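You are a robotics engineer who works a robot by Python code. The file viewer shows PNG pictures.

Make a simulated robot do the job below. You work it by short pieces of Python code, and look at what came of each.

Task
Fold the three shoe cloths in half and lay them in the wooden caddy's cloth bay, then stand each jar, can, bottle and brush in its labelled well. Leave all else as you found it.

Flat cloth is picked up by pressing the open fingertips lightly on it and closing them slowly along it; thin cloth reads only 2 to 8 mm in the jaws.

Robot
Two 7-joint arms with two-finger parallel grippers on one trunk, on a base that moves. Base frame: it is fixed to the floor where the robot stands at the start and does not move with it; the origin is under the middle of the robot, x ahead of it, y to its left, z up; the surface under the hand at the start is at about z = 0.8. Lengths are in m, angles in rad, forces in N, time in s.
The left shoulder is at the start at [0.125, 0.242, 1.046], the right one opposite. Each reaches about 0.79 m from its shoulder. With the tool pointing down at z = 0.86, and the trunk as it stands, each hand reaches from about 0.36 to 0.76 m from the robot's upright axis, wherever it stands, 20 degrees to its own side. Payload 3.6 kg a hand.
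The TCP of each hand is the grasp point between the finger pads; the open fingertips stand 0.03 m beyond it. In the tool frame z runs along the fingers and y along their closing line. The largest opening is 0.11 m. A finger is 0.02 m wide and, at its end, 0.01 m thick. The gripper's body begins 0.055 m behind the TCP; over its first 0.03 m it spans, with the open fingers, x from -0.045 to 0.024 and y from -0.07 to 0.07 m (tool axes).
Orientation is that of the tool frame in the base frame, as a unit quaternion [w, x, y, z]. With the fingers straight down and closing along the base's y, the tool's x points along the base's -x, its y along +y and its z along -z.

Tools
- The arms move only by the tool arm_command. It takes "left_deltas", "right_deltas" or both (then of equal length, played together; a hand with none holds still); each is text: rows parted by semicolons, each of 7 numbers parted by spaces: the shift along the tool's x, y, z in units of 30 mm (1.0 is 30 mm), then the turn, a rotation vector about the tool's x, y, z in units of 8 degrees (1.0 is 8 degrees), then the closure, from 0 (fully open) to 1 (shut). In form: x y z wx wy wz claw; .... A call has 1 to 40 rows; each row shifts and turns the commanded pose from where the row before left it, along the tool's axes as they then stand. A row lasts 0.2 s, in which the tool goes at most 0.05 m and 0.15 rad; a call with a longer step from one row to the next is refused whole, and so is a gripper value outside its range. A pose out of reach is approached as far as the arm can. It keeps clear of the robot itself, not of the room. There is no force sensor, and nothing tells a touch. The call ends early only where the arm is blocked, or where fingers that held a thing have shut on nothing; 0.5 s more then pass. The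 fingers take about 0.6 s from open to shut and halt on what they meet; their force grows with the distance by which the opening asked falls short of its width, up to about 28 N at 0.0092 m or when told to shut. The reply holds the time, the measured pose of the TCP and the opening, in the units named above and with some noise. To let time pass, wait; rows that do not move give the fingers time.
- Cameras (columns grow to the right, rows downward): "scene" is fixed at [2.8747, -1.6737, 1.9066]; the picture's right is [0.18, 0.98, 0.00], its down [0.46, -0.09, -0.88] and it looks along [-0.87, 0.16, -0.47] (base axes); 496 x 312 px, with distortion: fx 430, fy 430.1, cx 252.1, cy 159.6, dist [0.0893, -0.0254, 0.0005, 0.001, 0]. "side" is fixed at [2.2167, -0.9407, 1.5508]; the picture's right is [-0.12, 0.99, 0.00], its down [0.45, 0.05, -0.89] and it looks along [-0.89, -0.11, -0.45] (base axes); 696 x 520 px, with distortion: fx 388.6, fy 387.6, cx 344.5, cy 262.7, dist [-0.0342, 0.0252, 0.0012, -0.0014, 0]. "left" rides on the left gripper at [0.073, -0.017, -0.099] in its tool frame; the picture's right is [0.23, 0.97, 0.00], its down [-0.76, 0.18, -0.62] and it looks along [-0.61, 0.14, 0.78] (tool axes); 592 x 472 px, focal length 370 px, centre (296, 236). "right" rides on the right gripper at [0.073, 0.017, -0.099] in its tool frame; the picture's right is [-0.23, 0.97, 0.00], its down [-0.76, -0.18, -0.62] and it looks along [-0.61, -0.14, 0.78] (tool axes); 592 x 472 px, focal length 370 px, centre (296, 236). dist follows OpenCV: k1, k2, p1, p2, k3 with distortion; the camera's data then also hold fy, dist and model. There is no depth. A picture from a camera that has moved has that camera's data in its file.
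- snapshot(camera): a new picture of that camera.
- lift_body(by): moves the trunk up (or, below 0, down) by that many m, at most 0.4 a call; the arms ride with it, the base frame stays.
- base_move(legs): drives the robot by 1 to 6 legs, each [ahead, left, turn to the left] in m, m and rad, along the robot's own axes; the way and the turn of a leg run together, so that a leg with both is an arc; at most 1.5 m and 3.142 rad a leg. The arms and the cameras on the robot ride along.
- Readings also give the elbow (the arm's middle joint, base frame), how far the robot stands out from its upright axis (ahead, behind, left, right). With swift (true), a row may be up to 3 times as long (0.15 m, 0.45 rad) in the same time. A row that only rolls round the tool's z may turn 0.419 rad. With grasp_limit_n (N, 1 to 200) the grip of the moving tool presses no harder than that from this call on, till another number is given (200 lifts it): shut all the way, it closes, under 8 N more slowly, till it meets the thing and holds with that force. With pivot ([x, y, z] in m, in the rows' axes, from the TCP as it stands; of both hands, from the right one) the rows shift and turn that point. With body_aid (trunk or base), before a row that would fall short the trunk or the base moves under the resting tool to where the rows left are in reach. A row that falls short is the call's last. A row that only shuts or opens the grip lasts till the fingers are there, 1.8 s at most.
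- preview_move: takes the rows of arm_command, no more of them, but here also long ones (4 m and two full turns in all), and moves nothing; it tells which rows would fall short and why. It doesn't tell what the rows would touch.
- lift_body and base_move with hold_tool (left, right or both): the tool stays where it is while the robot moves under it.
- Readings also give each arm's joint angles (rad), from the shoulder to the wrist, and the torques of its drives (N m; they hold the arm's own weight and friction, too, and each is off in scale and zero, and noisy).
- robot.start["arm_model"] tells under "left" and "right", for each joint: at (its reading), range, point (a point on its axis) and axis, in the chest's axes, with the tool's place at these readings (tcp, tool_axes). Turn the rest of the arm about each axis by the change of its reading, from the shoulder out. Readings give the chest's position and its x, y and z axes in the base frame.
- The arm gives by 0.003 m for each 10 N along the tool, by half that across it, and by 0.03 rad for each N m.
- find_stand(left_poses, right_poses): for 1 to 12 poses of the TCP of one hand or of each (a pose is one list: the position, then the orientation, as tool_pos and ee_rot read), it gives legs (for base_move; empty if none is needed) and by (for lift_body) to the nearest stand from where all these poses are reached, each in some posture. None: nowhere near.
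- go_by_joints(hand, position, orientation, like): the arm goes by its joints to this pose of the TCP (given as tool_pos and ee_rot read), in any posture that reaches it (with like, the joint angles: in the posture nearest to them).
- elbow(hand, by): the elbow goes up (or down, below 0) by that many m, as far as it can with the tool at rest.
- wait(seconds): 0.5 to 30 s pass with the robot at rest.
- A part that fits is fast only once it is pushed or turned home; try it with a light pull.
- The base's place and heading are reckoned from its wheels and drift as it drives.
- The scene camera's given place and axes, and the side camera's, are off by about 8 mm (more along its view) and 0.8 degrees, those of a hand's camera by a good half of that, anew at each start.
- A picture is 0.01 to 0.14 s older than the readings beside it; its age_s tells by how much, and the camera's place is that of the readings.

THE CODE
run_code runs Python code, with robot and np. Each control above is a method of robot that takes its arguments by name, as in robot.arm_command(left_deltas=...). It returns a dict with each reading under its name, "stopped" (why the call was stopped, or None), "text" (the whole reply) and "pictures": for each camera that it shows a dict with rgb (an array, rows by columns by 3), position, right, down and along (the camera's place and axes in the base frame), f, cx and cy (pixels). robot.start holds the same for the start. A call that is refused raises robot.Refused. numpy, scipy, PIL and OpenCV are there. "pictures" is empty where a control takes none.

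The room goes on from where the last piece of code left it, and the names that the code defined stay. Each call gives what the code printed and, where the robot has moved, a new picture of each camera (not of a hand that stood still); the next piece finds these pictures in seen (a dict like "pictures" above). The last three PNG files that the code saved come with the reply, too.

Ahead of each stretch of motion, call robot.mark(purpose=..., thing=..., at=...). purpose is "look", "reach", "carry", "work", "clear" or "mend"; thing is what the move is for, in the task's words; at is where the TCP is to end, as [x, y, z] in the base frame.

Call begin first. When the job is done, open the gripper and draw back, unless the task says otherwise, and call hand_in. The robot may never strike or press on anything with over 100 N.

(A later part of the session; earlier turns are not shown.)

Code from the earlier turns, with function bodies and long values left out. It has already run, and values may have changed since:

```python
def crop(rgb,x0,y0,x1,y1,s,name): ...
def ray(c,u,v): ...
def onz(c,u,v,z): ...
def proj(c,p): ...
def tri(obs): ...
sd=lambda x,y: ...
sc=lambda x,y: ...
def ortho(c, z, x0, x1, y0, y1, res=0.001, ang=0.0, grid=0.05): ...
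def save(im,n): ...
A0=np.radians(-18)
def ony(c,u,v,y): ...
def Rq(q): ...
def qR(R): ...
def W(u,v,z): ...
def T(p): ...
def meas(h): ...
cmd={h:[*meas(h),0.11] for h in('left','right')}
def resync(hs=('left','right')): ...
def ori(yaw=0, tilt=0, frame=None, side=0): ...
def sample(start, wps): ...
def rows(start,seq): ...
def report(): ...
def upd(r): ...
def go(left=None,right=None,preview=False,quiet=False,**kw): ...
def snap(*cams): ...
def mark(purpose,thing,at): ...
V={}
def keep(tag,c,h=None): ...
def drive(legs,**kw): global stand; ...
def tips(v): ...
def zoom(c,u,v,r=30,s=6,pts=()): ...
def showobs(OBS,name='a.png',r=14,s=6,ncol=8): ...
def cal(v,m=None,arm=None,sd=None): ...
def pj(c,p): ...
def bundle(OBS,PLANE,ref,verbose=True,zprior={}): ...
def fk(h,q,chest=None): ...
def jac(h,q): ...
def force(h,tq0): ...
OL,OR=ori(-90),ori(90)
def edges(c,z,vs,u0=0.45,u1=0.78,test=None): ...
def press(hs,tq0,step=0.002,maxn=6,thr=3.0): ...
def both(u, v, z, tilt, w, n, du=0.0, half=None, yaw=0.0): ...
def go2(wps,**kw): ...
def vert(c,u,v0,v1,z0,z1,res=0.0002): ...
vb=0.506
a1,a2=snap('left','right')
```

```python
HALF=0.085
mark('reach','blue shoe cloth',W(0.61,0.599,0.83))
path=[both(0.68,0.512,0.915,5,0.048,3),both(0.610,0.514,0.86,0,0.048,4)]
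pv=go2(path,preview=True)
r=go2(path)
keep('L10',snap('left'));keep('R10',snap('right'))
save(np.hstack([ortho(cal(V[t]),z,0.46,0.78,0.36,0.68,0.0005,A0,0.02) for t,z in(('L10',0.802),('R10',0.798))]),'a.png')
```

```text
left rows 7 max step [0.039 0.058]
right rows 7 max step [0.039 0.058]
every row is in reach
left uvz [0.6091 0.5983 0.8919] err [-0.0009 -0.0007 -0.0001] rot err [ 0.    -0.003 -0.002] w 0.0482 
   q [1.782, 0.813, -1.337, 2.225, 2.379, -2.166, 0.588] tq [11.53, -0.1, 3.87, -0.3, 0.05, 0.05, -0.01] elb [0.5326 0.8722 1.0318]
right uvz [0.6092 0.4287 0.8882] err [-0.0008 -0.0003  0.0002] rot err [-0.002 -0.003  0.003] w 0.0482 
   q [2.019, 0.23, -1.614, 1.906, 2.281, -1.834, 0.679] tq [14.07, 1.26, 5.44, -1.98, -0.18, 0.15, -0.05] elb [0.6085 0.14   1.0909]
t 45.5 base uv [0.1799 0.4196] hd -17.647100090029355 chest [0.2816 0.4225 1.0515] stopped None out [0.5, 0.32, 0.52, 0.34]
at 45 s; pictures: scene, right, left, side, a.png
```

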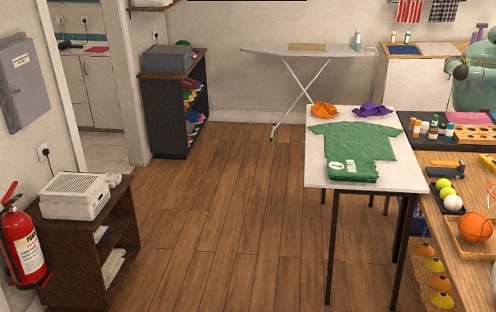

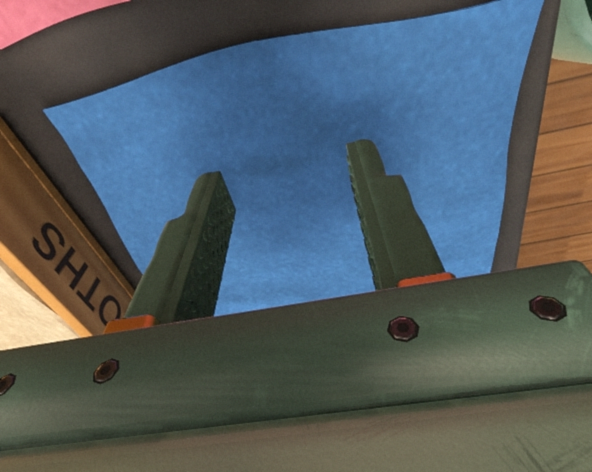

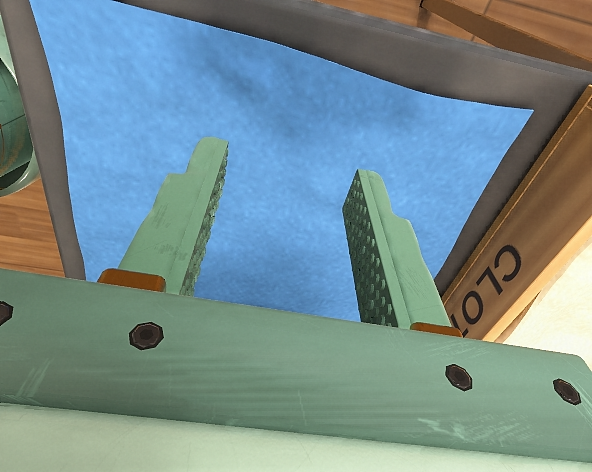

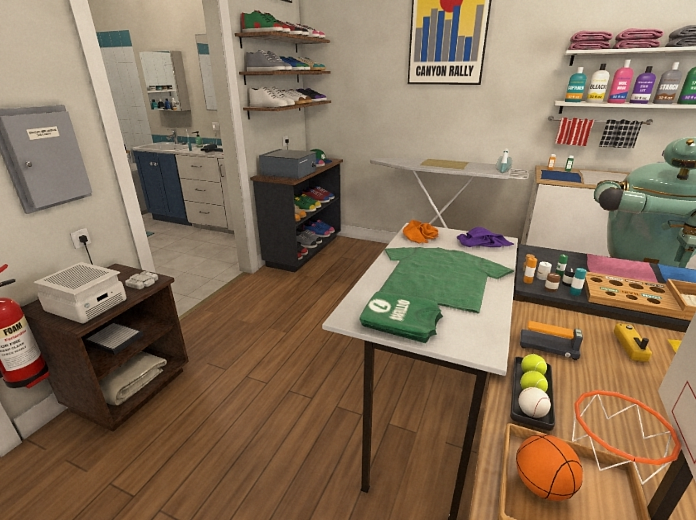

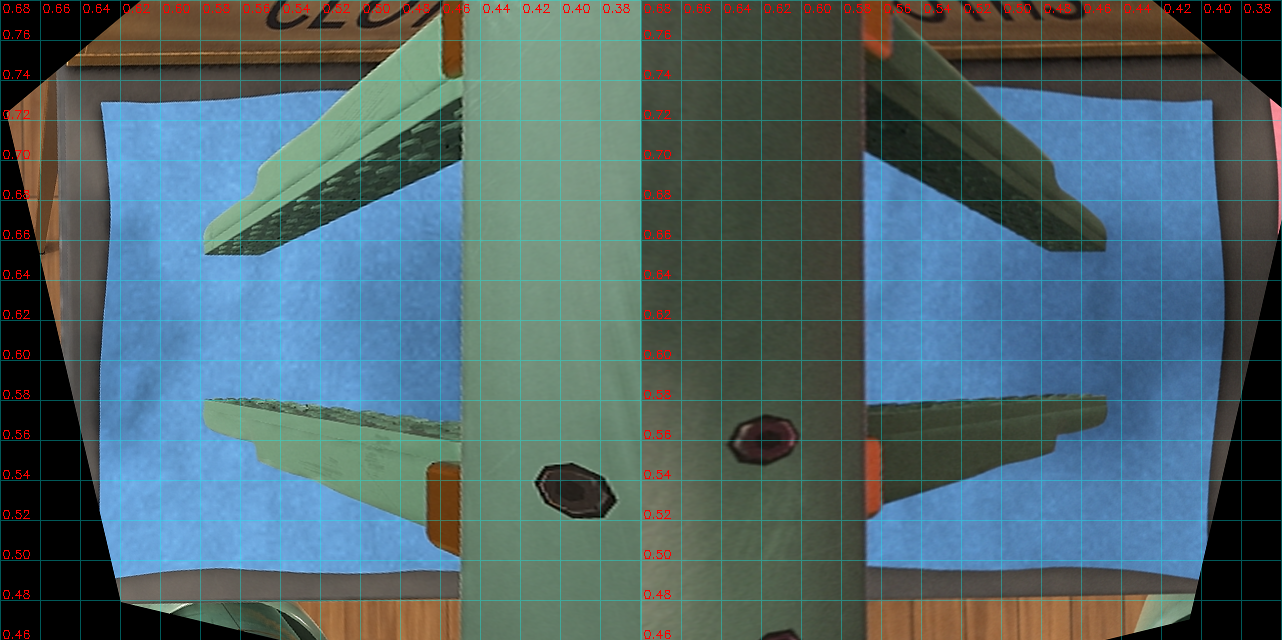

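```python
def touch(u,v,zl=0.828,zr=0.8238,du=0.0,w=0.048,pre=[]):
    a=W(u+du,v+HALF,zl);b=W(u-du,v-HALF,zr)
    return go([p[0] for p in pre]+[(a+[0,0,0.014],OL,w,2),(a,OL,w,3)],[p[1] for p in pre]+[(b+[0,0,0.014],OR,w,2),(b,OR,w,3)])
r=touch(0.6118,0.5125)
```

```text
left uvz [0.6115 0.5967 0.8319] err [-0.0003 -0.0008  0.0039] rot err [-0.001 -0.002  0.   ] w 0.0479 
   q [1.569, 0.806, -1.323, 2.215, 2.152, -2.122, 0.524] tq [8.96, 0.42, 2.02, 0.6, 0.19, 0.21, 0.1] elb [0.5254 0.8709 0.984 ]
right uvz [0.6114 0.4278 0.8278] err [-0.0004  0.0003  0.004 ] rot err [ 0.    -0.003  0.003] w 0.0479 
   q [1.878, 0.229, -1.676, 1.897, 2.098, -1.775, 0.649] tq [11.35, -0.52, 3.76, -0.66, 0.19, 0.3, -0.01] elb [0.6117 0.1397 1.0467]
t 46.8 base uv [0.1799 0.4196] hd -17.647100090029355 chest [0.2804 0.4226 1.0525] stopped None out [0.51, 0.32, 0.52, 0.34]
at 47 s; pictures: scene, right, left, side
```

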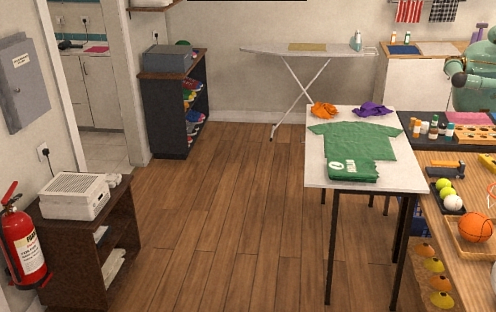

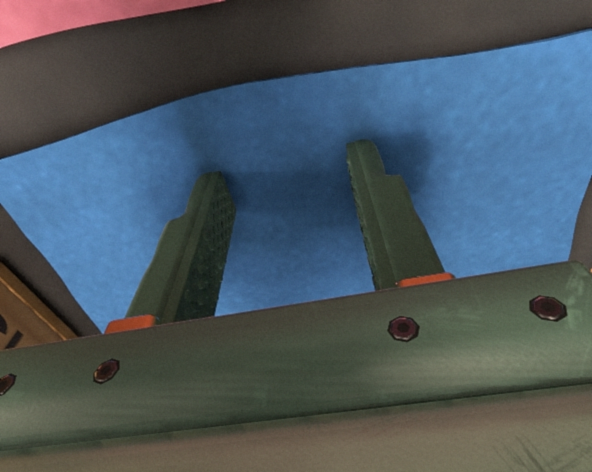

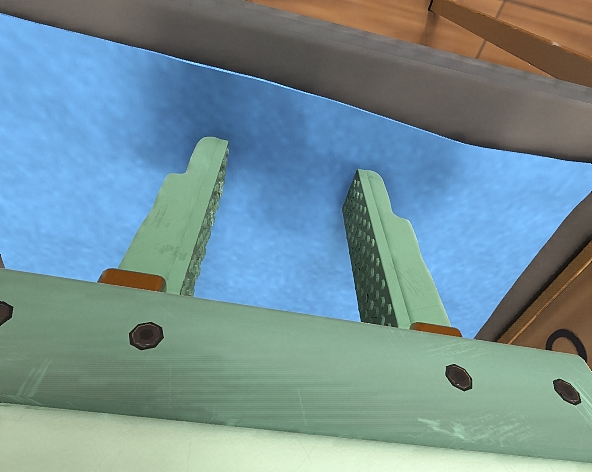

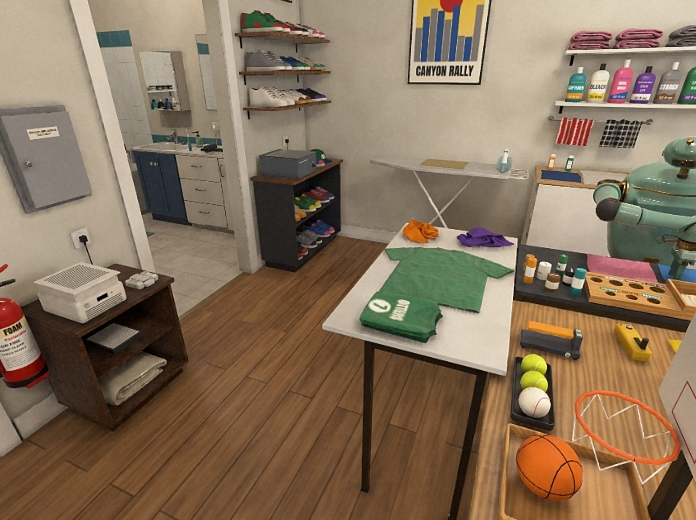

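```python
def pinch():
    a,b=cmd['left'][0],cmd['right'][0]
    return go([(a,OL,0.013,5),(a,OL,0.0,1)],[(b,OR,0.013,5),(b,OR,0.0,1)])
mark('work','fold blue shoe cloth',cmd['left'][0])
r=pinch()
```

```text
left uvz [0.6113 0.5962 0.8318] err [-0.0005 -0.0013  0.0038] rot err [-0.003 -0.     0.   ] w 0.004 
   q [1.571, 0.805, -1.323, 2.213, 2.154, -2.121, 0.524] tq [9.13, 1.41, 2.33, 0.63, 0.01, 0.0, 0.05] elb [0.5254 0.8709 0.984 ]
right uvz [0.6103 0.4275 0.8278] err [-0.0015  0.      0.004 ] rot err [0.006 0.005 0.   ] w 0.0023 
   q [1.876, 0.234, -1.672, 1.899, 2.1, -1.77, 0.648] tq [12.73, 0.84, 3.65, -2.03, -0.8, -0.55, -0.04] elb [0.6112 0.1386 1.046 ]
t 54.0 base uv [0.1799 0.4196] hd -17.647100090029355 chest [0.28   0.4226 1.0523] stopped None out [0.51, 0.32, 0.52, 0.34]
at 54 s; pictures: scene, right, left, side
```

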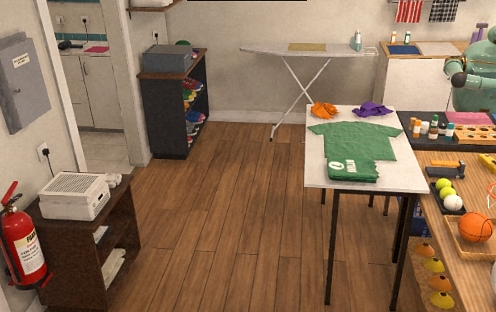

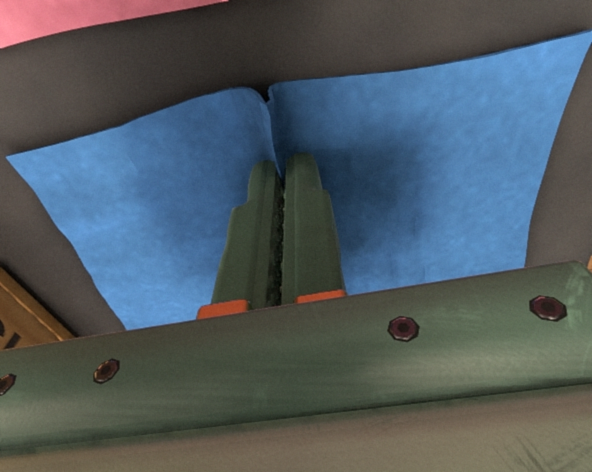

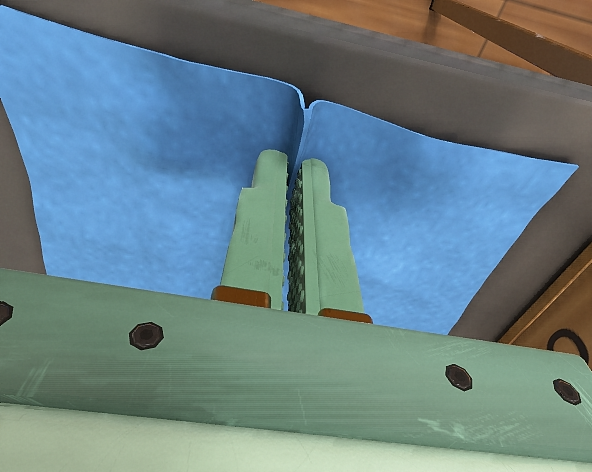

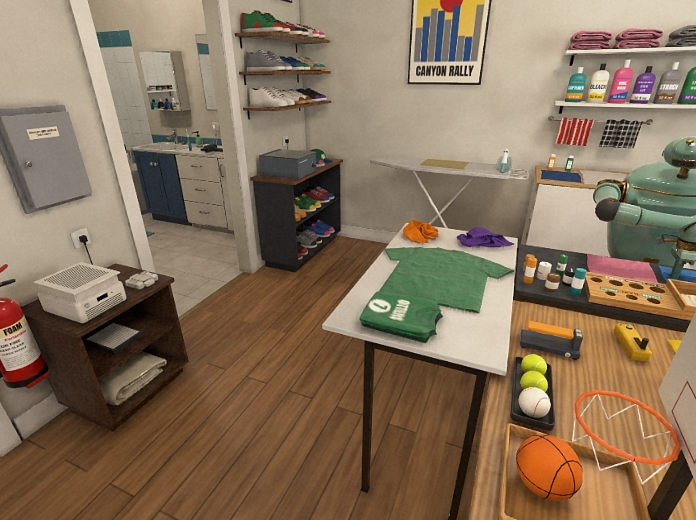

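```python
keep('L11',seen['left']);keep('R11',seen['right'])
save(np.hstack([ortho(cal(V[t]),z,0.46,0.78,0.36,0.68,0.0005,A0,0.02) for t,z in(('L11',0.802),('R11',0.798))]),'a.png')
lift=[both(0.6118,0.5125,0.83,0,0,3),both(0.625,0.512,0.93,2,0,5),both(0.68,0.51,0.985,10,0,4)]
carry=[both(0.82,0.506,0.988,26,0,5),both(0.91,0.504,0.970,38,0,6)]
pv=go2(lift+carry,preview=True)
assert 'every row is in reach' in pv['text']
mark('carry','blue shoe cloth',W(0.796,0.59,0.853))
r=go2(lift+carry)
keep('L12',snap('left'));keep('R12',snap('right'))
save(np.hstack([ortho(cal(V[t]),0.873,0.75,1.05,0.33,0.69,0.0006,A0,0.02) for t in('L12','R12')]),'b.png')
```

```text
left rows 23 max step [0.031 0.056]
right rows 23 max step [0.031 0.056]
every row is in reach
left uvz [0.8914 0.589  0.996 ] err [-0.0001 -0.      0.0004] rot err [-0.    -0.003 -0.002] w 0.0023 
   q [1.686, 0.41, -0.935, 1.436, 1.449, -1.986, -0.176] tq [16.84, 1.29, 3.88, 2.27, -0.56, -0.03, 0.06] elb [0.5916 0.7684 1.01  ]
right uvz [0.8914 0.4197 0.9921] err [-0.0001  0.0007  0.0005] rot err [0.004 0.003 0.002] w 0.0023 
   q [2.005, 0.086, -1.459, 1.131, 1.581, -1.686, 0.003] tq [18.95, 1.51, 4.87, -1.43, -0.97, -0.26, 0.03] elb [0.6108 0.1848 1.092 ]
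t 59.1 base uv [0.1799 0.4196] hd -17.647100090029355 chest [0.2816 0.4225 1.0517] stopped None out [0.75, 0.32, 0.43, 0.3]
at 59 s; pictures: scene, right, left, side, a.png, b.png
```

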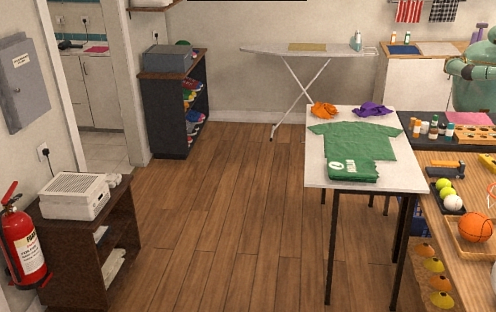

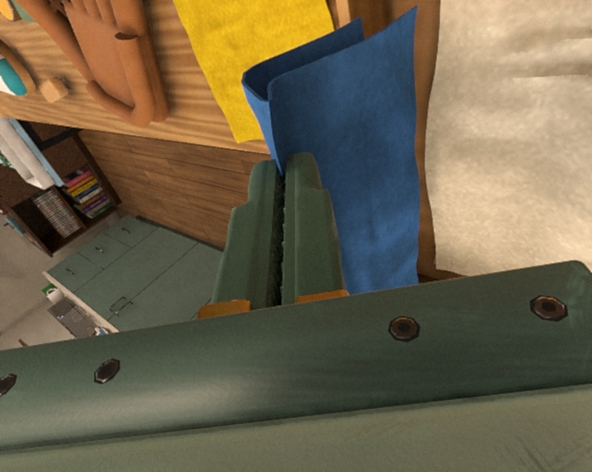

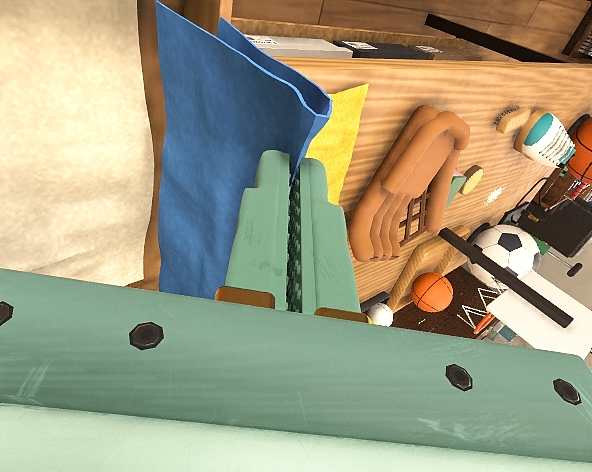

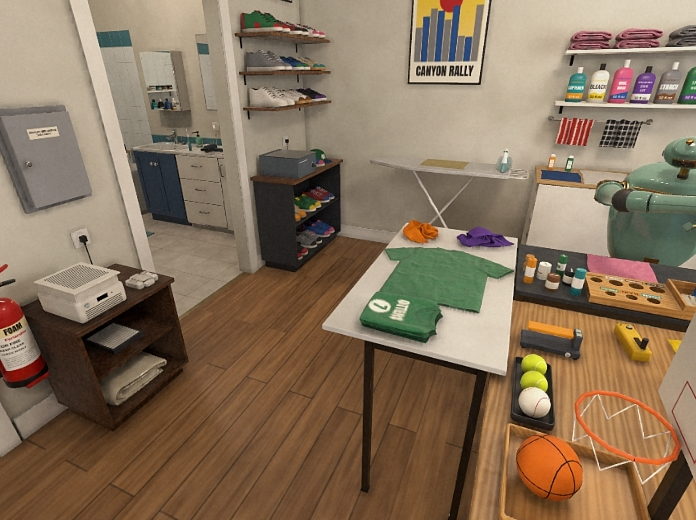

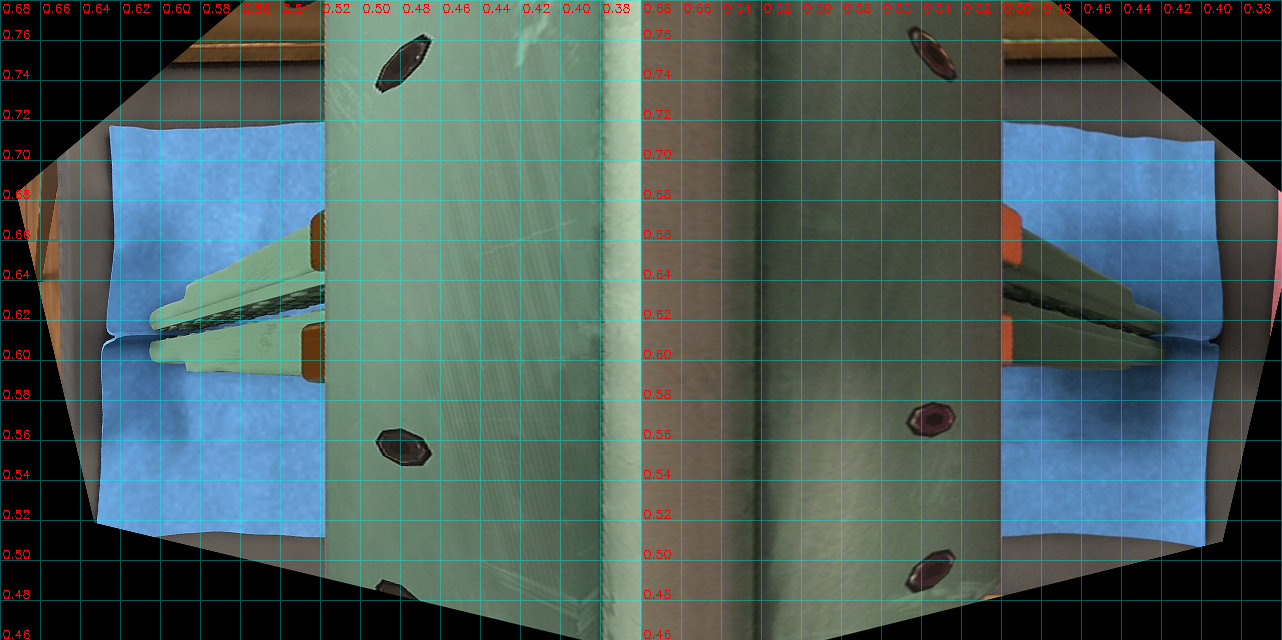

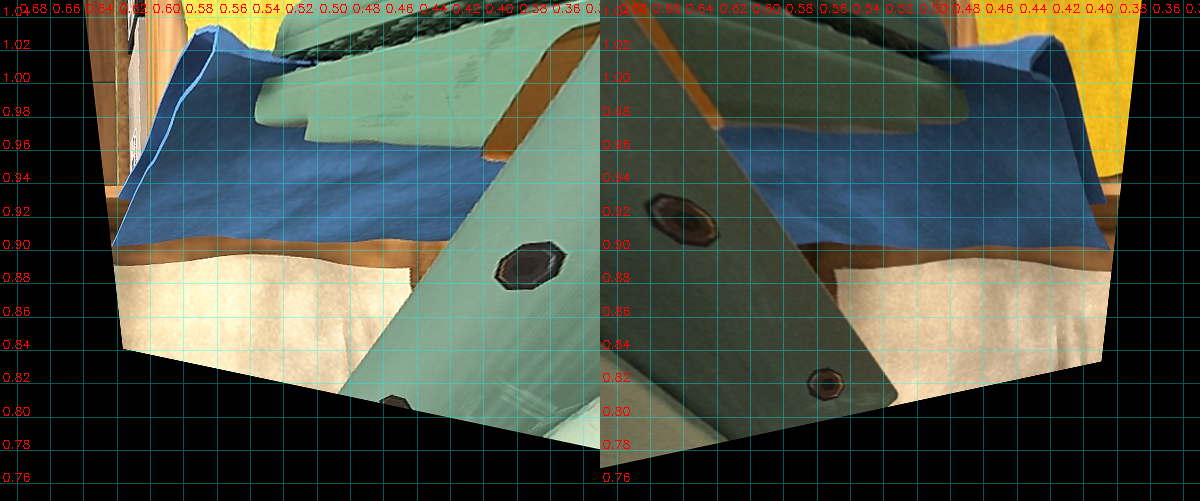

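```python
vb=0.504
def laypath(vb,dz,u0=0.915,u1=0.807):
    return [both(u0-0.002,vb,0.94+dz,38,0,2),both(u0,vb,0.912+dz,38,0,2),both(u0-0.016,vb,0.897+dz,37,0,2),both(0.868,vb,0.879+dz,35,0,3),both(0.843,vb,0.859+dz,31,0,2),both(u1+0.013,vb,0.836+dz,28,0,2),both(u1,vb,0.820+dz,26,0,3)]
r=go2(laypath(vb,0.004))
```

```text
left uvz [0.7933 0.588  0.8537] err [-0.0005 -0.001   0.0007] rot err [-0.001 -0.004  0.001] w 0.0023 
   q [1.407, 0.576, -1.026, 1.806, 1.538, -2.054, 0.093] tq [13.96, 1.01, 4.15, 2.1, -0.47, -0.13, -0.02] elb [0.5515 0.8143 0.937 ]
right uvz [0.7925 0.4191 0.849 ] err [-0.0014  0.0001  0.    ] rot err [0.002 0.001 0.001] w 0.0023 
   q [1.813, 0.211, -1.578, 1.538, 1.606, -1.737, 0.328] tq [17.29, 0.59, 5.66, -0.53, -0.68, -0.24, 0.02] elb [0.6121 0.1451 1.0282]
t 63.6 base uv [0.1799 0.4196] hd -17.647100090029355 chest [0.2817 0.4224 1.0513] stopped None out [0.65, 0.32, 0.47, 0.33]
at 64 s; pictures: scene, right, left, side
```

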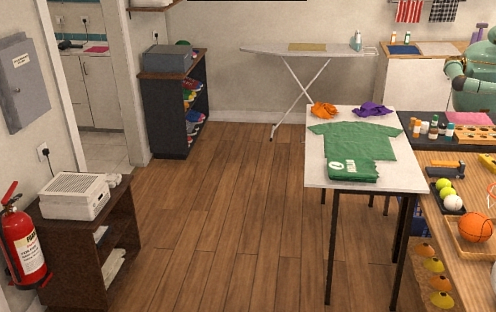

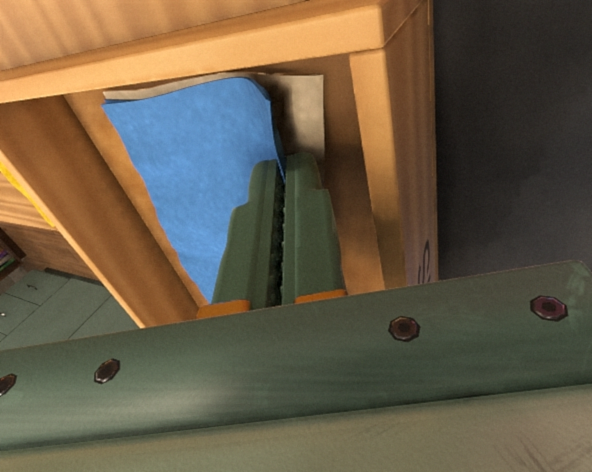

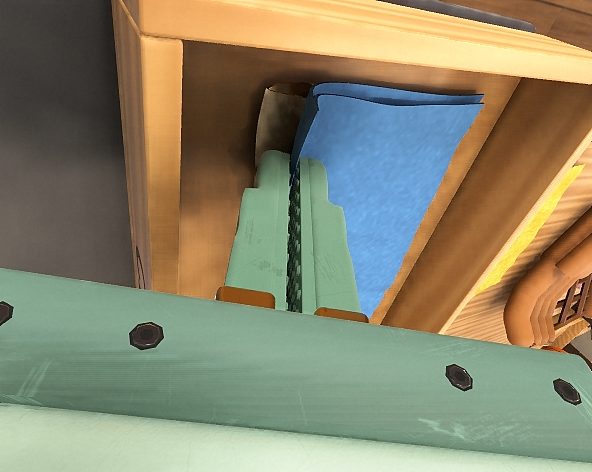

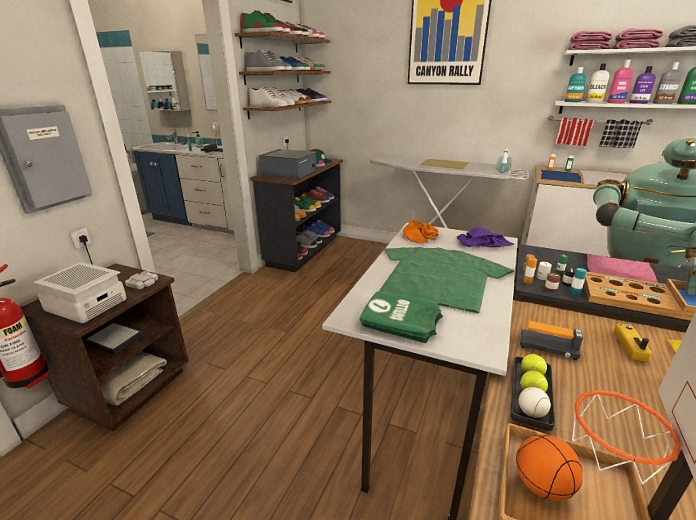

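```python
def release(vb,dz,u1=0.807):
    return [both(u1+0.007,vb,0.823+dz,26,0.02,2),both(u1+0.008,vb,0.825+dz,26,0.022,1),both(u1-0.006,vb,0.86+dz,24,0.022,3),both(0.78,vb-0.01,0.925,15,0.04,3)]
topink=[both(0.68,0.35,0.915,5,0.048,5),both(0.615,0.245,0.86,0,0.048,6)]
pv=go2(release(vb,0.004)+topink+[both(0.615,0.245,0.797,0,0.048,3)],preview=True)
assert 'every row is in reach' in pv['text']
mark('clear','blue shoe cloth',W(0.772,0.58,0.955))
r=go2(release(vb,0.004),quiet=True)
keep('L13',snap('left'));keep('R13',snap('right'))
save(np.hstack([ortho(cal(V[t]),0.816,0.72,1.0,0.32,0.69,0.0006,A0,0.02) for t in('L13','R13')]),'a.png')
mark('reach','pink shoe cloth',W(0.615,0.33,0.83))
r=go2(topink)
keep('L14',snap('left'));keep('R14',snap('right'))
save(np.hstack([ortho(cal(V[t]),z,0.46,0.78,0.08,0.40,0.0005,A0,0.02) for t,z in(('L14',0.802),('R14',0.798))]),'b.png')
```

```text
left rows 23 max step [0.043 0.052]
right rows 23 max step [0.043 0.052]
every row is in reach
left uvz [0.6141 0.329  0.8927] err [-0.0009 -0.001   0.0007] rot err [ 0.001 -0.006  0.   ] w 0.0462 
   q [1.831, -0.072, -1.415, 1.599, 2.274, -2.147, 0.833] tq [13.35, 0.2, 4.77, 0.64, -0.1, 0.0, -0.03] elb [0.6078 0.6151 1.0388]
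right uvz [0.6141 0.1595 0.8885] err [-0.0009 -0.0005  0.0005] rot err [0.003 0.    0.   ] w 0.0462 
   q [1.957, 1.126, -1.55, 2.241, 2.318, -1.986, 0.206] tq [11.21, -0.75, 4.87, -2.05, 0.03, -0.05, 0.06] elb [ 0.4626 -0.0872  1.061 ]
t 68.6 base uv [0.1799 0.4196] hd -17.647100090029355 chest [0.2814 0.4221 1.0515] stopped None out [0.51, 0.32, 0.3, 0.57]
at 69 s; pictures: scene, right, left, side, a.png, b.png
```

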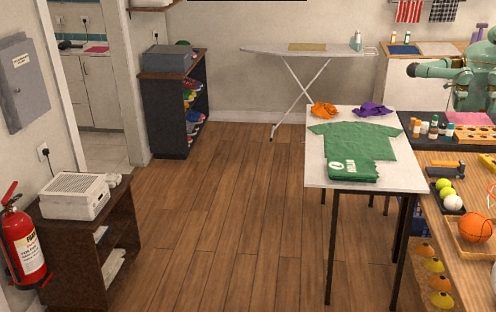

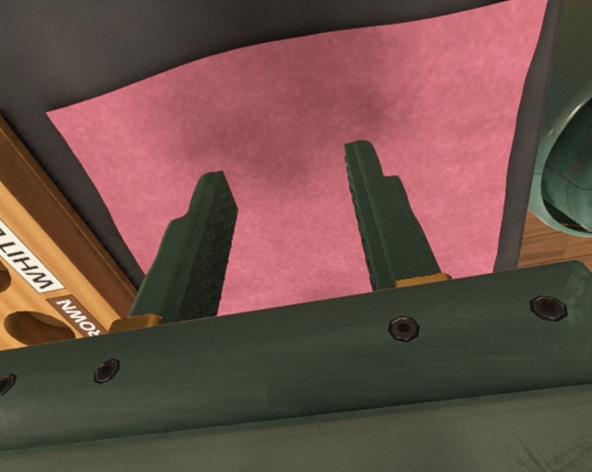

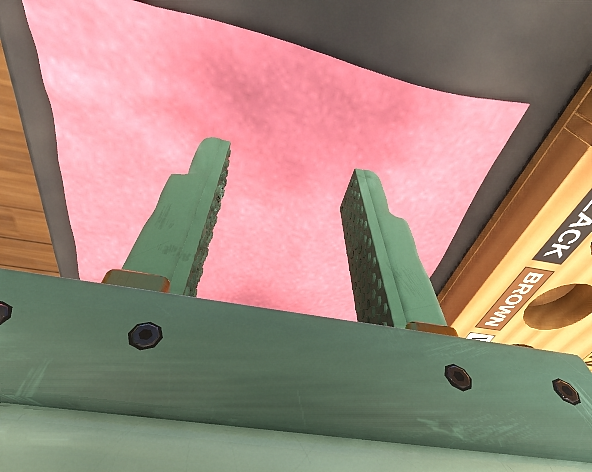

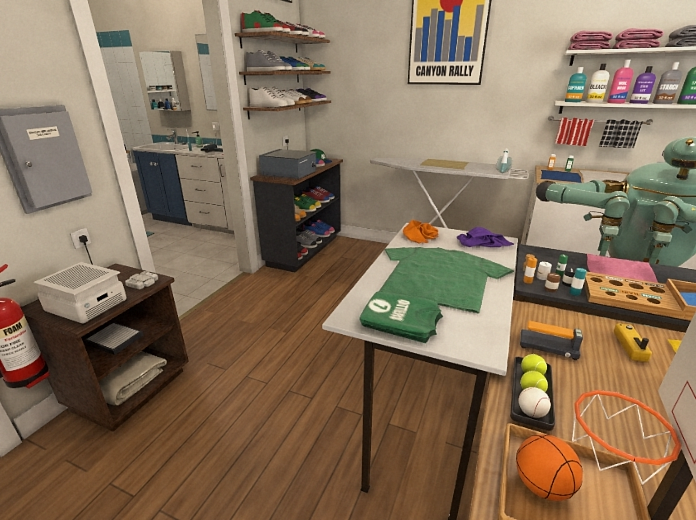

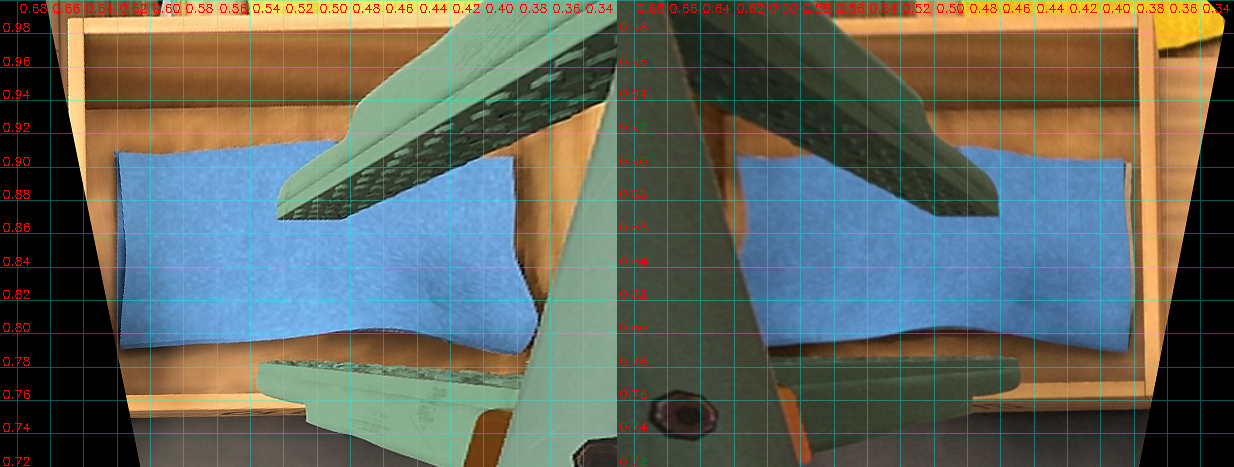

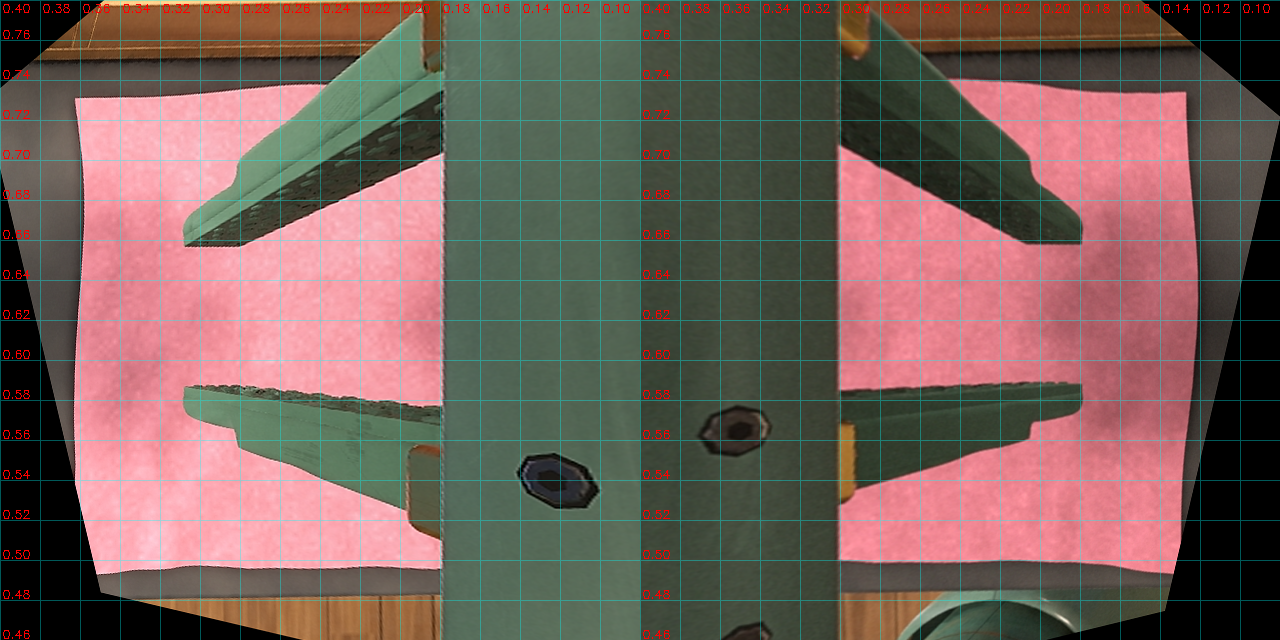

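```python
r=touch(0.6147,0.2448,du=-0.001)
e=[meas(h)[0][2]-cmd[h][0][2] for h in('left','right')]
if min(e)>0.0032 and max(e)<0.006:
    mark('work','fold pink shoe cloth',cmd['left'][0])
    r=pinch()
    keep('L15',snap('left'));keep('R15',snap('right'))
    save(np.hstack([ortho(cal(V[t]),z,0.46,0.78,0.08,0.40,0.0005,A0,0.02) for t,z in(('L15',0.802),('R15',0.798))]),'b.png')
```

```text
left uvz [0.6138 0.3292 0.8323] err [ 0.0001 -0.0006  0.0043] rot err [-0.003 -0.     0.   ] w 0.0482 
   q [1.688, -0.061, -1.466, 1.6, 2.098, -2.082, 0.771] tq [10.54, -1.96, 2.3, 1.99, 0.48, 0.44, 0.08] elb [0.6037 0.6178 0.993 ]
right uvz [0.6152 0.1597 0.8281] err [-0.0005 -0.0001  0.0043] rot err [-0.005  0.004  0.006] w 0.0465 
   q [1.78, 1.117, -1.571, 2.232, 2.086, -1.866, 0.14] tq [8.07, -0.54, 3.37, 0.01, 0.03, 0.71, 0.09] elb [ 0.4656 -0.0865  1.0318]
t 70.1 base uv [0.18   0.4195] hd -17.647100090029355 chest [0.2808 0.4224 1.0518] stopped None out [0.51, 0.32, 0.3, 0.57]
left uvz [0.6119 0.3291 0.8324] err [-0.0018 -0.0007  0.0044] rot err [-0.006  0.002 -0.004] w 0.0079 
   q [1.672, -0.063, -1.45, 1.604, 2.098, -2.103, 0.78] tq [11.4, -0.44, 2.93, 0.45, -0.42, -0.21, -0.02] elb [0.6029 0.6174 0.989 ]
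right uvz [0.6137 0.1604 0.8279] err [-0.002   0.0006  0.0041] rot err [0.004 0.005 0.   ] w 0.0036 
   q [1.777, 1.122, -1.567, 2.238, 2.084, -1.857, 0.138] tq [8.07, 0.45, 3.56, -0.93, -0.39, 0.08, 0.0] elb [ 0.4636 -0.087   1.0309]
t 77.3 base uv [0.1799 0.4196] hd -17.647100090029355 chest [0.2805 0.4226 1.0516] stopped None out [0.51, 0.32, 0.3, 0.57]
at 77 s; pictures: scene, right, left, side, b.png
```

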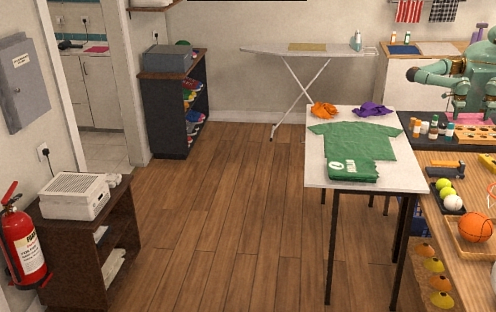

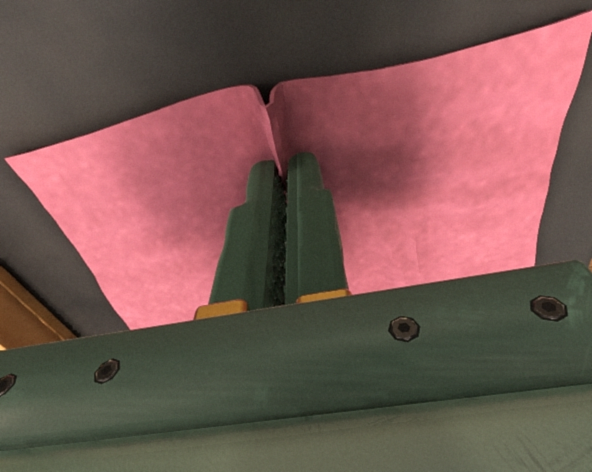

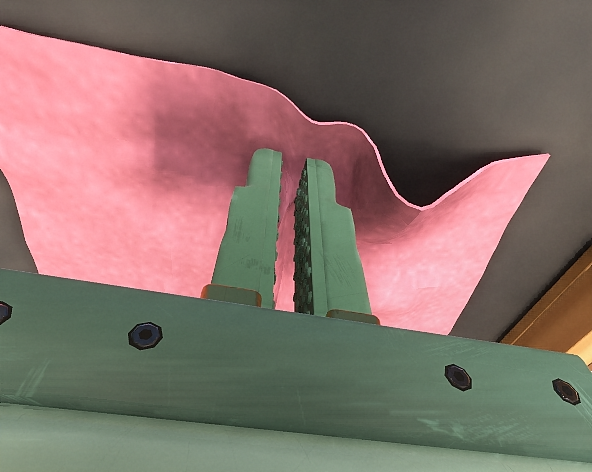

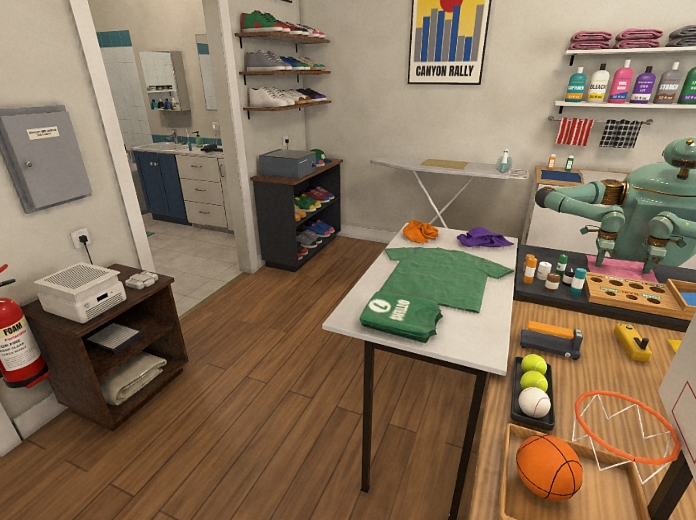

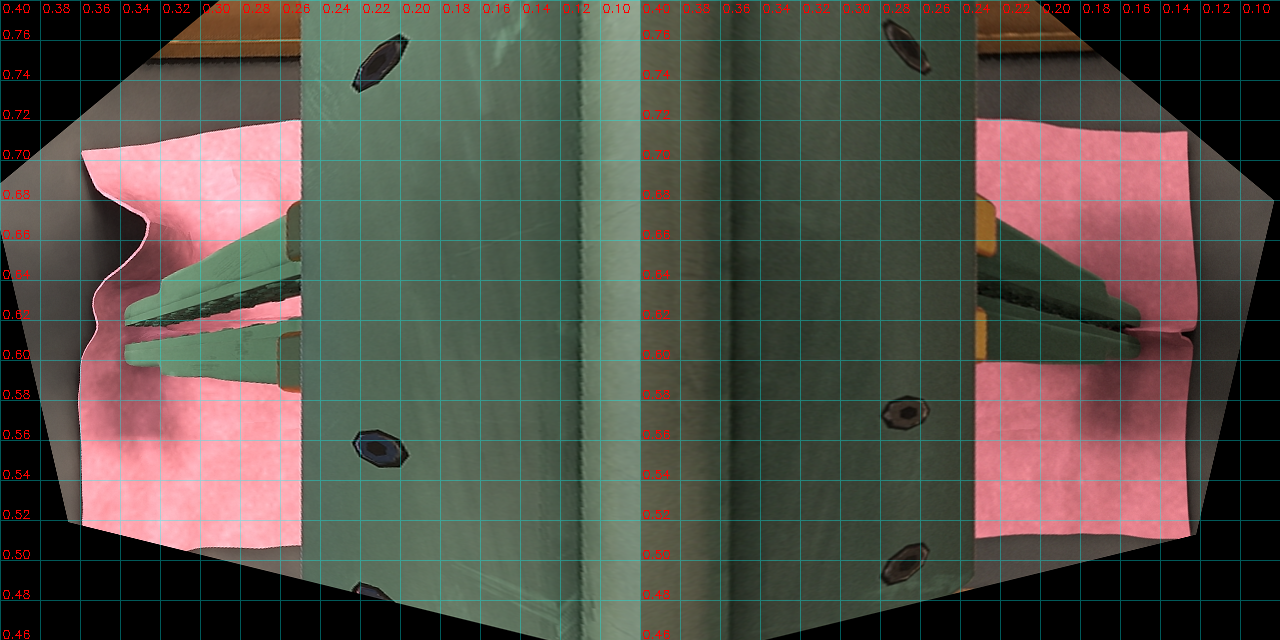

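```python
c=snap('left');print(robot.snapshot(camera='left').get('left_grip_width'))
crop(c['rgb'],200,80,460,330,5,'a.png')
```

```text
None
at 77 s; pictures: a.png
```

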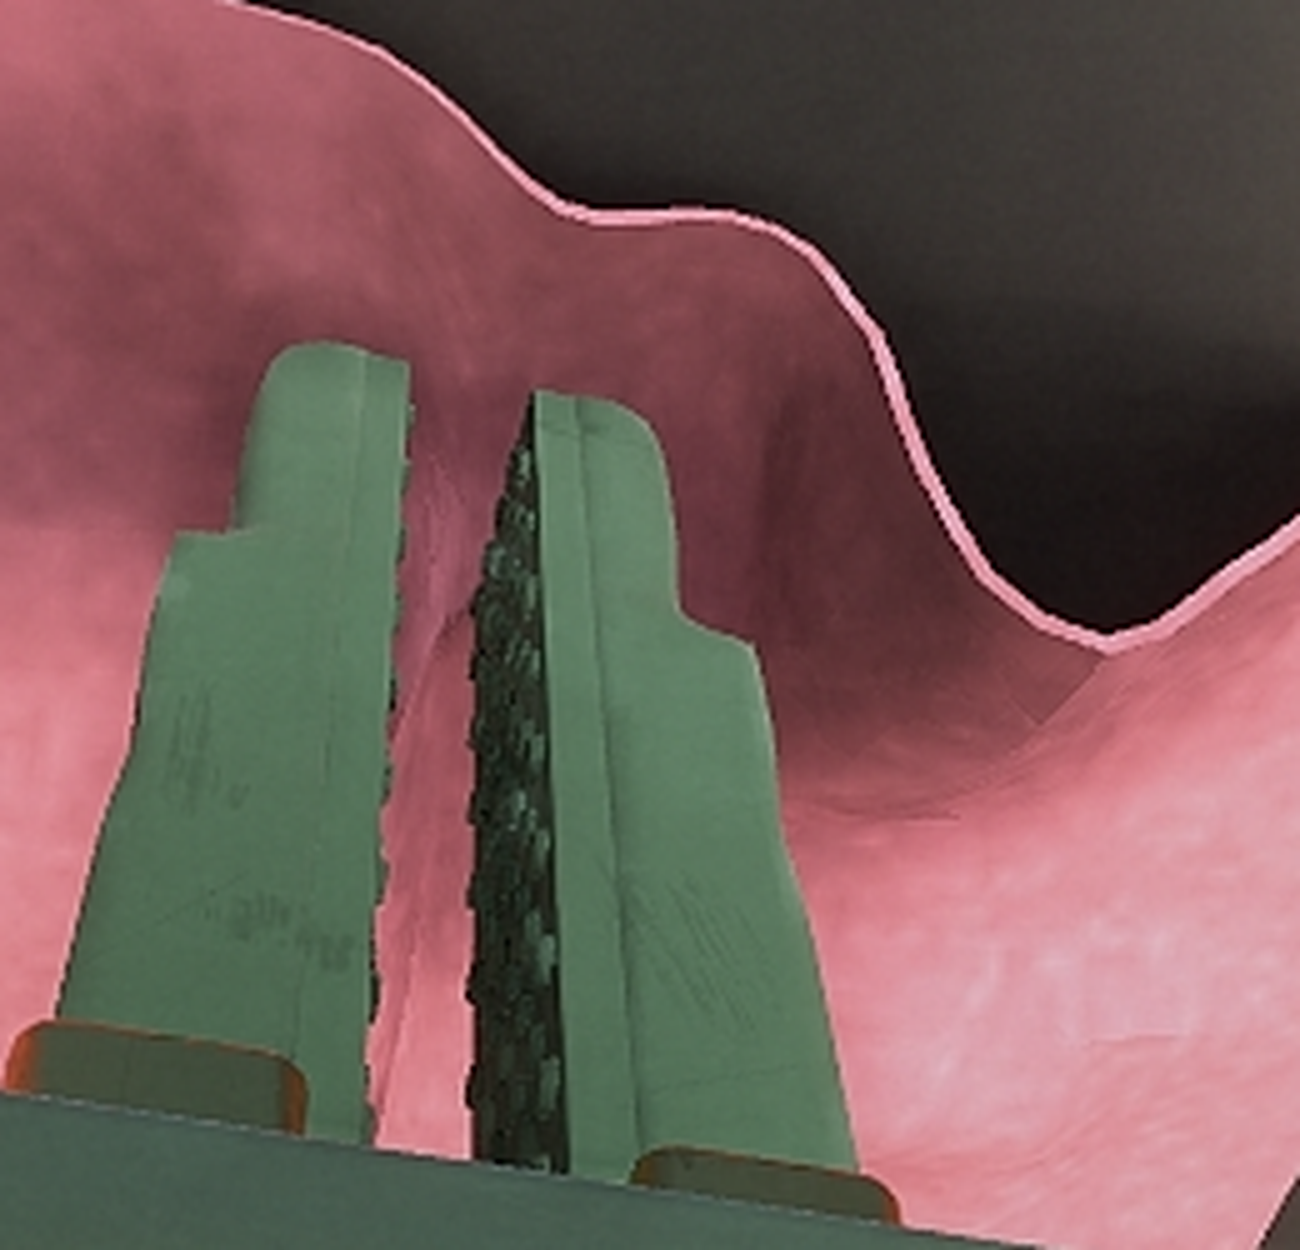

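```python
mark('mend','pink shoe cloth',W(0.619,0.33,0.828))
r=go([(W(0.614,0.3298,0.833),OL,0.016,1),(W(0.617,0.3298,0.848),OL,0.03,2),(W(0.619,0.3298,0.858),OL,0.05,2)])
keep('L16',snap('left'))
save(ortho(cal(V['L16']),0.802,0.46,0.78,0.2,0.40,0.0003,A0,0.02),'b.png')
```

```text
left uvz [0.6182 0.33   0.8578] err [-0.0008  0.0002 -0.0002] rot err [-0.006 -0.005  0.   ] w 0.0498 
   q [1.742, -0.063, -1.436, 1.595, 2.168, -2.117, 0.789] tq [13.33, -0.38, 4.44, 1.07, -0.07, -0.01, 0.01] elb [0.6067 0.6177 1.0109]
right uvz [0.6138 0.1603 0.8279] err [-0.0019  0.0005  0.0041] rot err [0.004 0.005 0.   ] w 0.0036 
   q [1.778, 1.124, -1.567, 2.238, 2.086, -1.857, 0.14] tq [8.48, 0.47, 3.57, -1.35, -0.67, -0.05, -0.02] elb [ 0.4636 -0.087   1.0309]
t 79.3 base uv [0.1799 0.4196] hd -17.647100090029355 chest [0.281  0.4224 1.0515] stopped None out [0.51, 0.32, 0.3, 0.57]
at 79 s; pictures: scene, left, side, b.png
```

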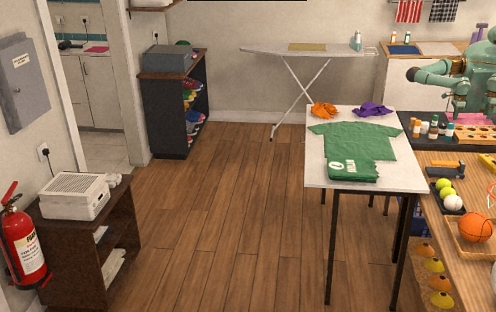

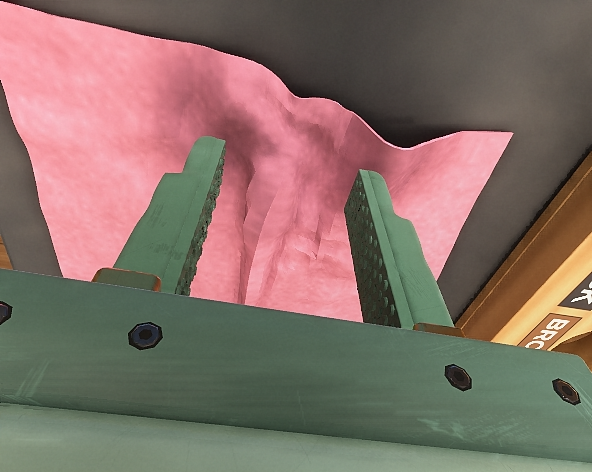

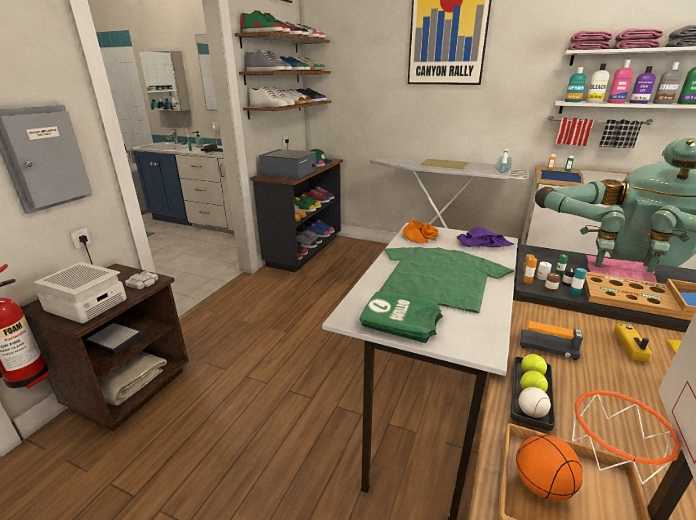

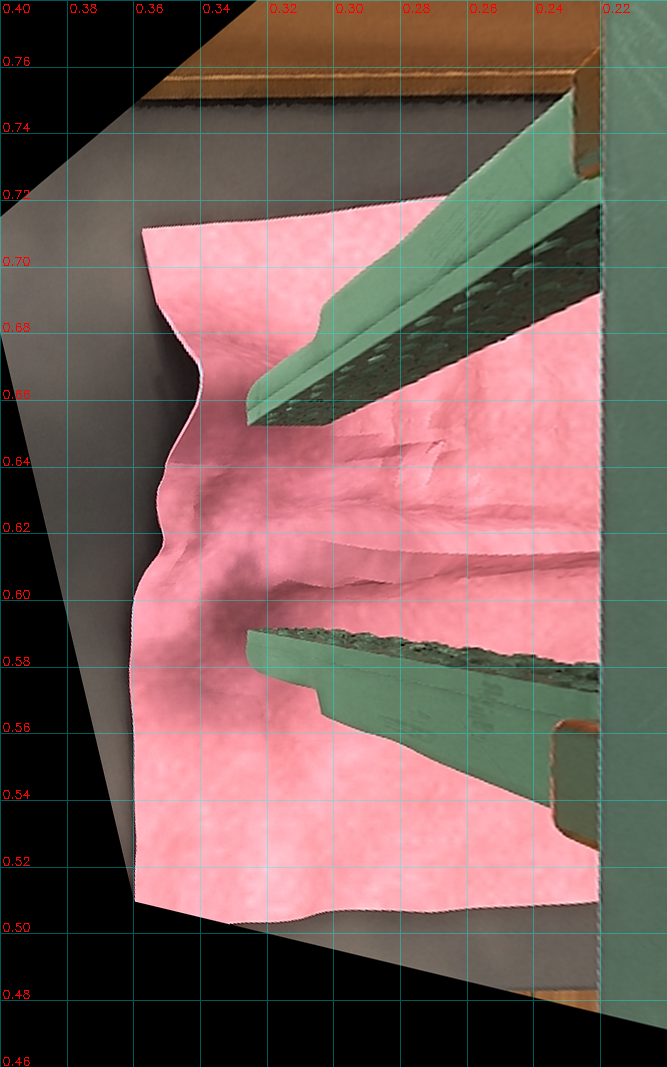

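```python
pL=W(0.6168,0.3275,0.8286)
r=go([(pL+[0,0,0.012],OL,0.05,2),(pL,OL,0.05,2),(pL,OL,0.013,5),(pL,OL,0.0,1)])
keep('L17',snap('left'))
save(ortho(cal(V['L17']),0.802,0.46,0.78,0.2,0.40,0.0003,A0,0.02),'b.png')
```

```text
left uvz [0.6163 0.3265 0.8323] err [-0.0005 -0.001   0.0037] rot err [ 0.     0.    -0.004] w 0.0053 
   q [1.686, -0.073, -1.463, 1.578, 2.098, -2.089, 0.761] tq [10.48, -0.58, 2.41, 0.36, -0.21, 0.01, 0.01] elb [0.6036 0.6146 0.9931]
right uvz [0.6137 0.1604 0.8279] err [-0.002   0.0006  0.0041] rot err [0.002 0.003 0.   ] w 0.0036 
   q [1.777, 1.124, -1.567, 2.238, 2.084, -1.857, 0.138] tq [7.99, 0.45, 3.49, -0.78, -0.35, 0.14, -0.01] elb [ 0.4636 -0.087   1.0309]
t 86.5 base uv [0.1799 0.4196] hd -17.647100090029355 chest [0.2805 0.4225 1.0516] stopped None out [0.51, 0.32, 0.3, 0.57]
at 87 s; pictures: scene, left, side, b.png
```

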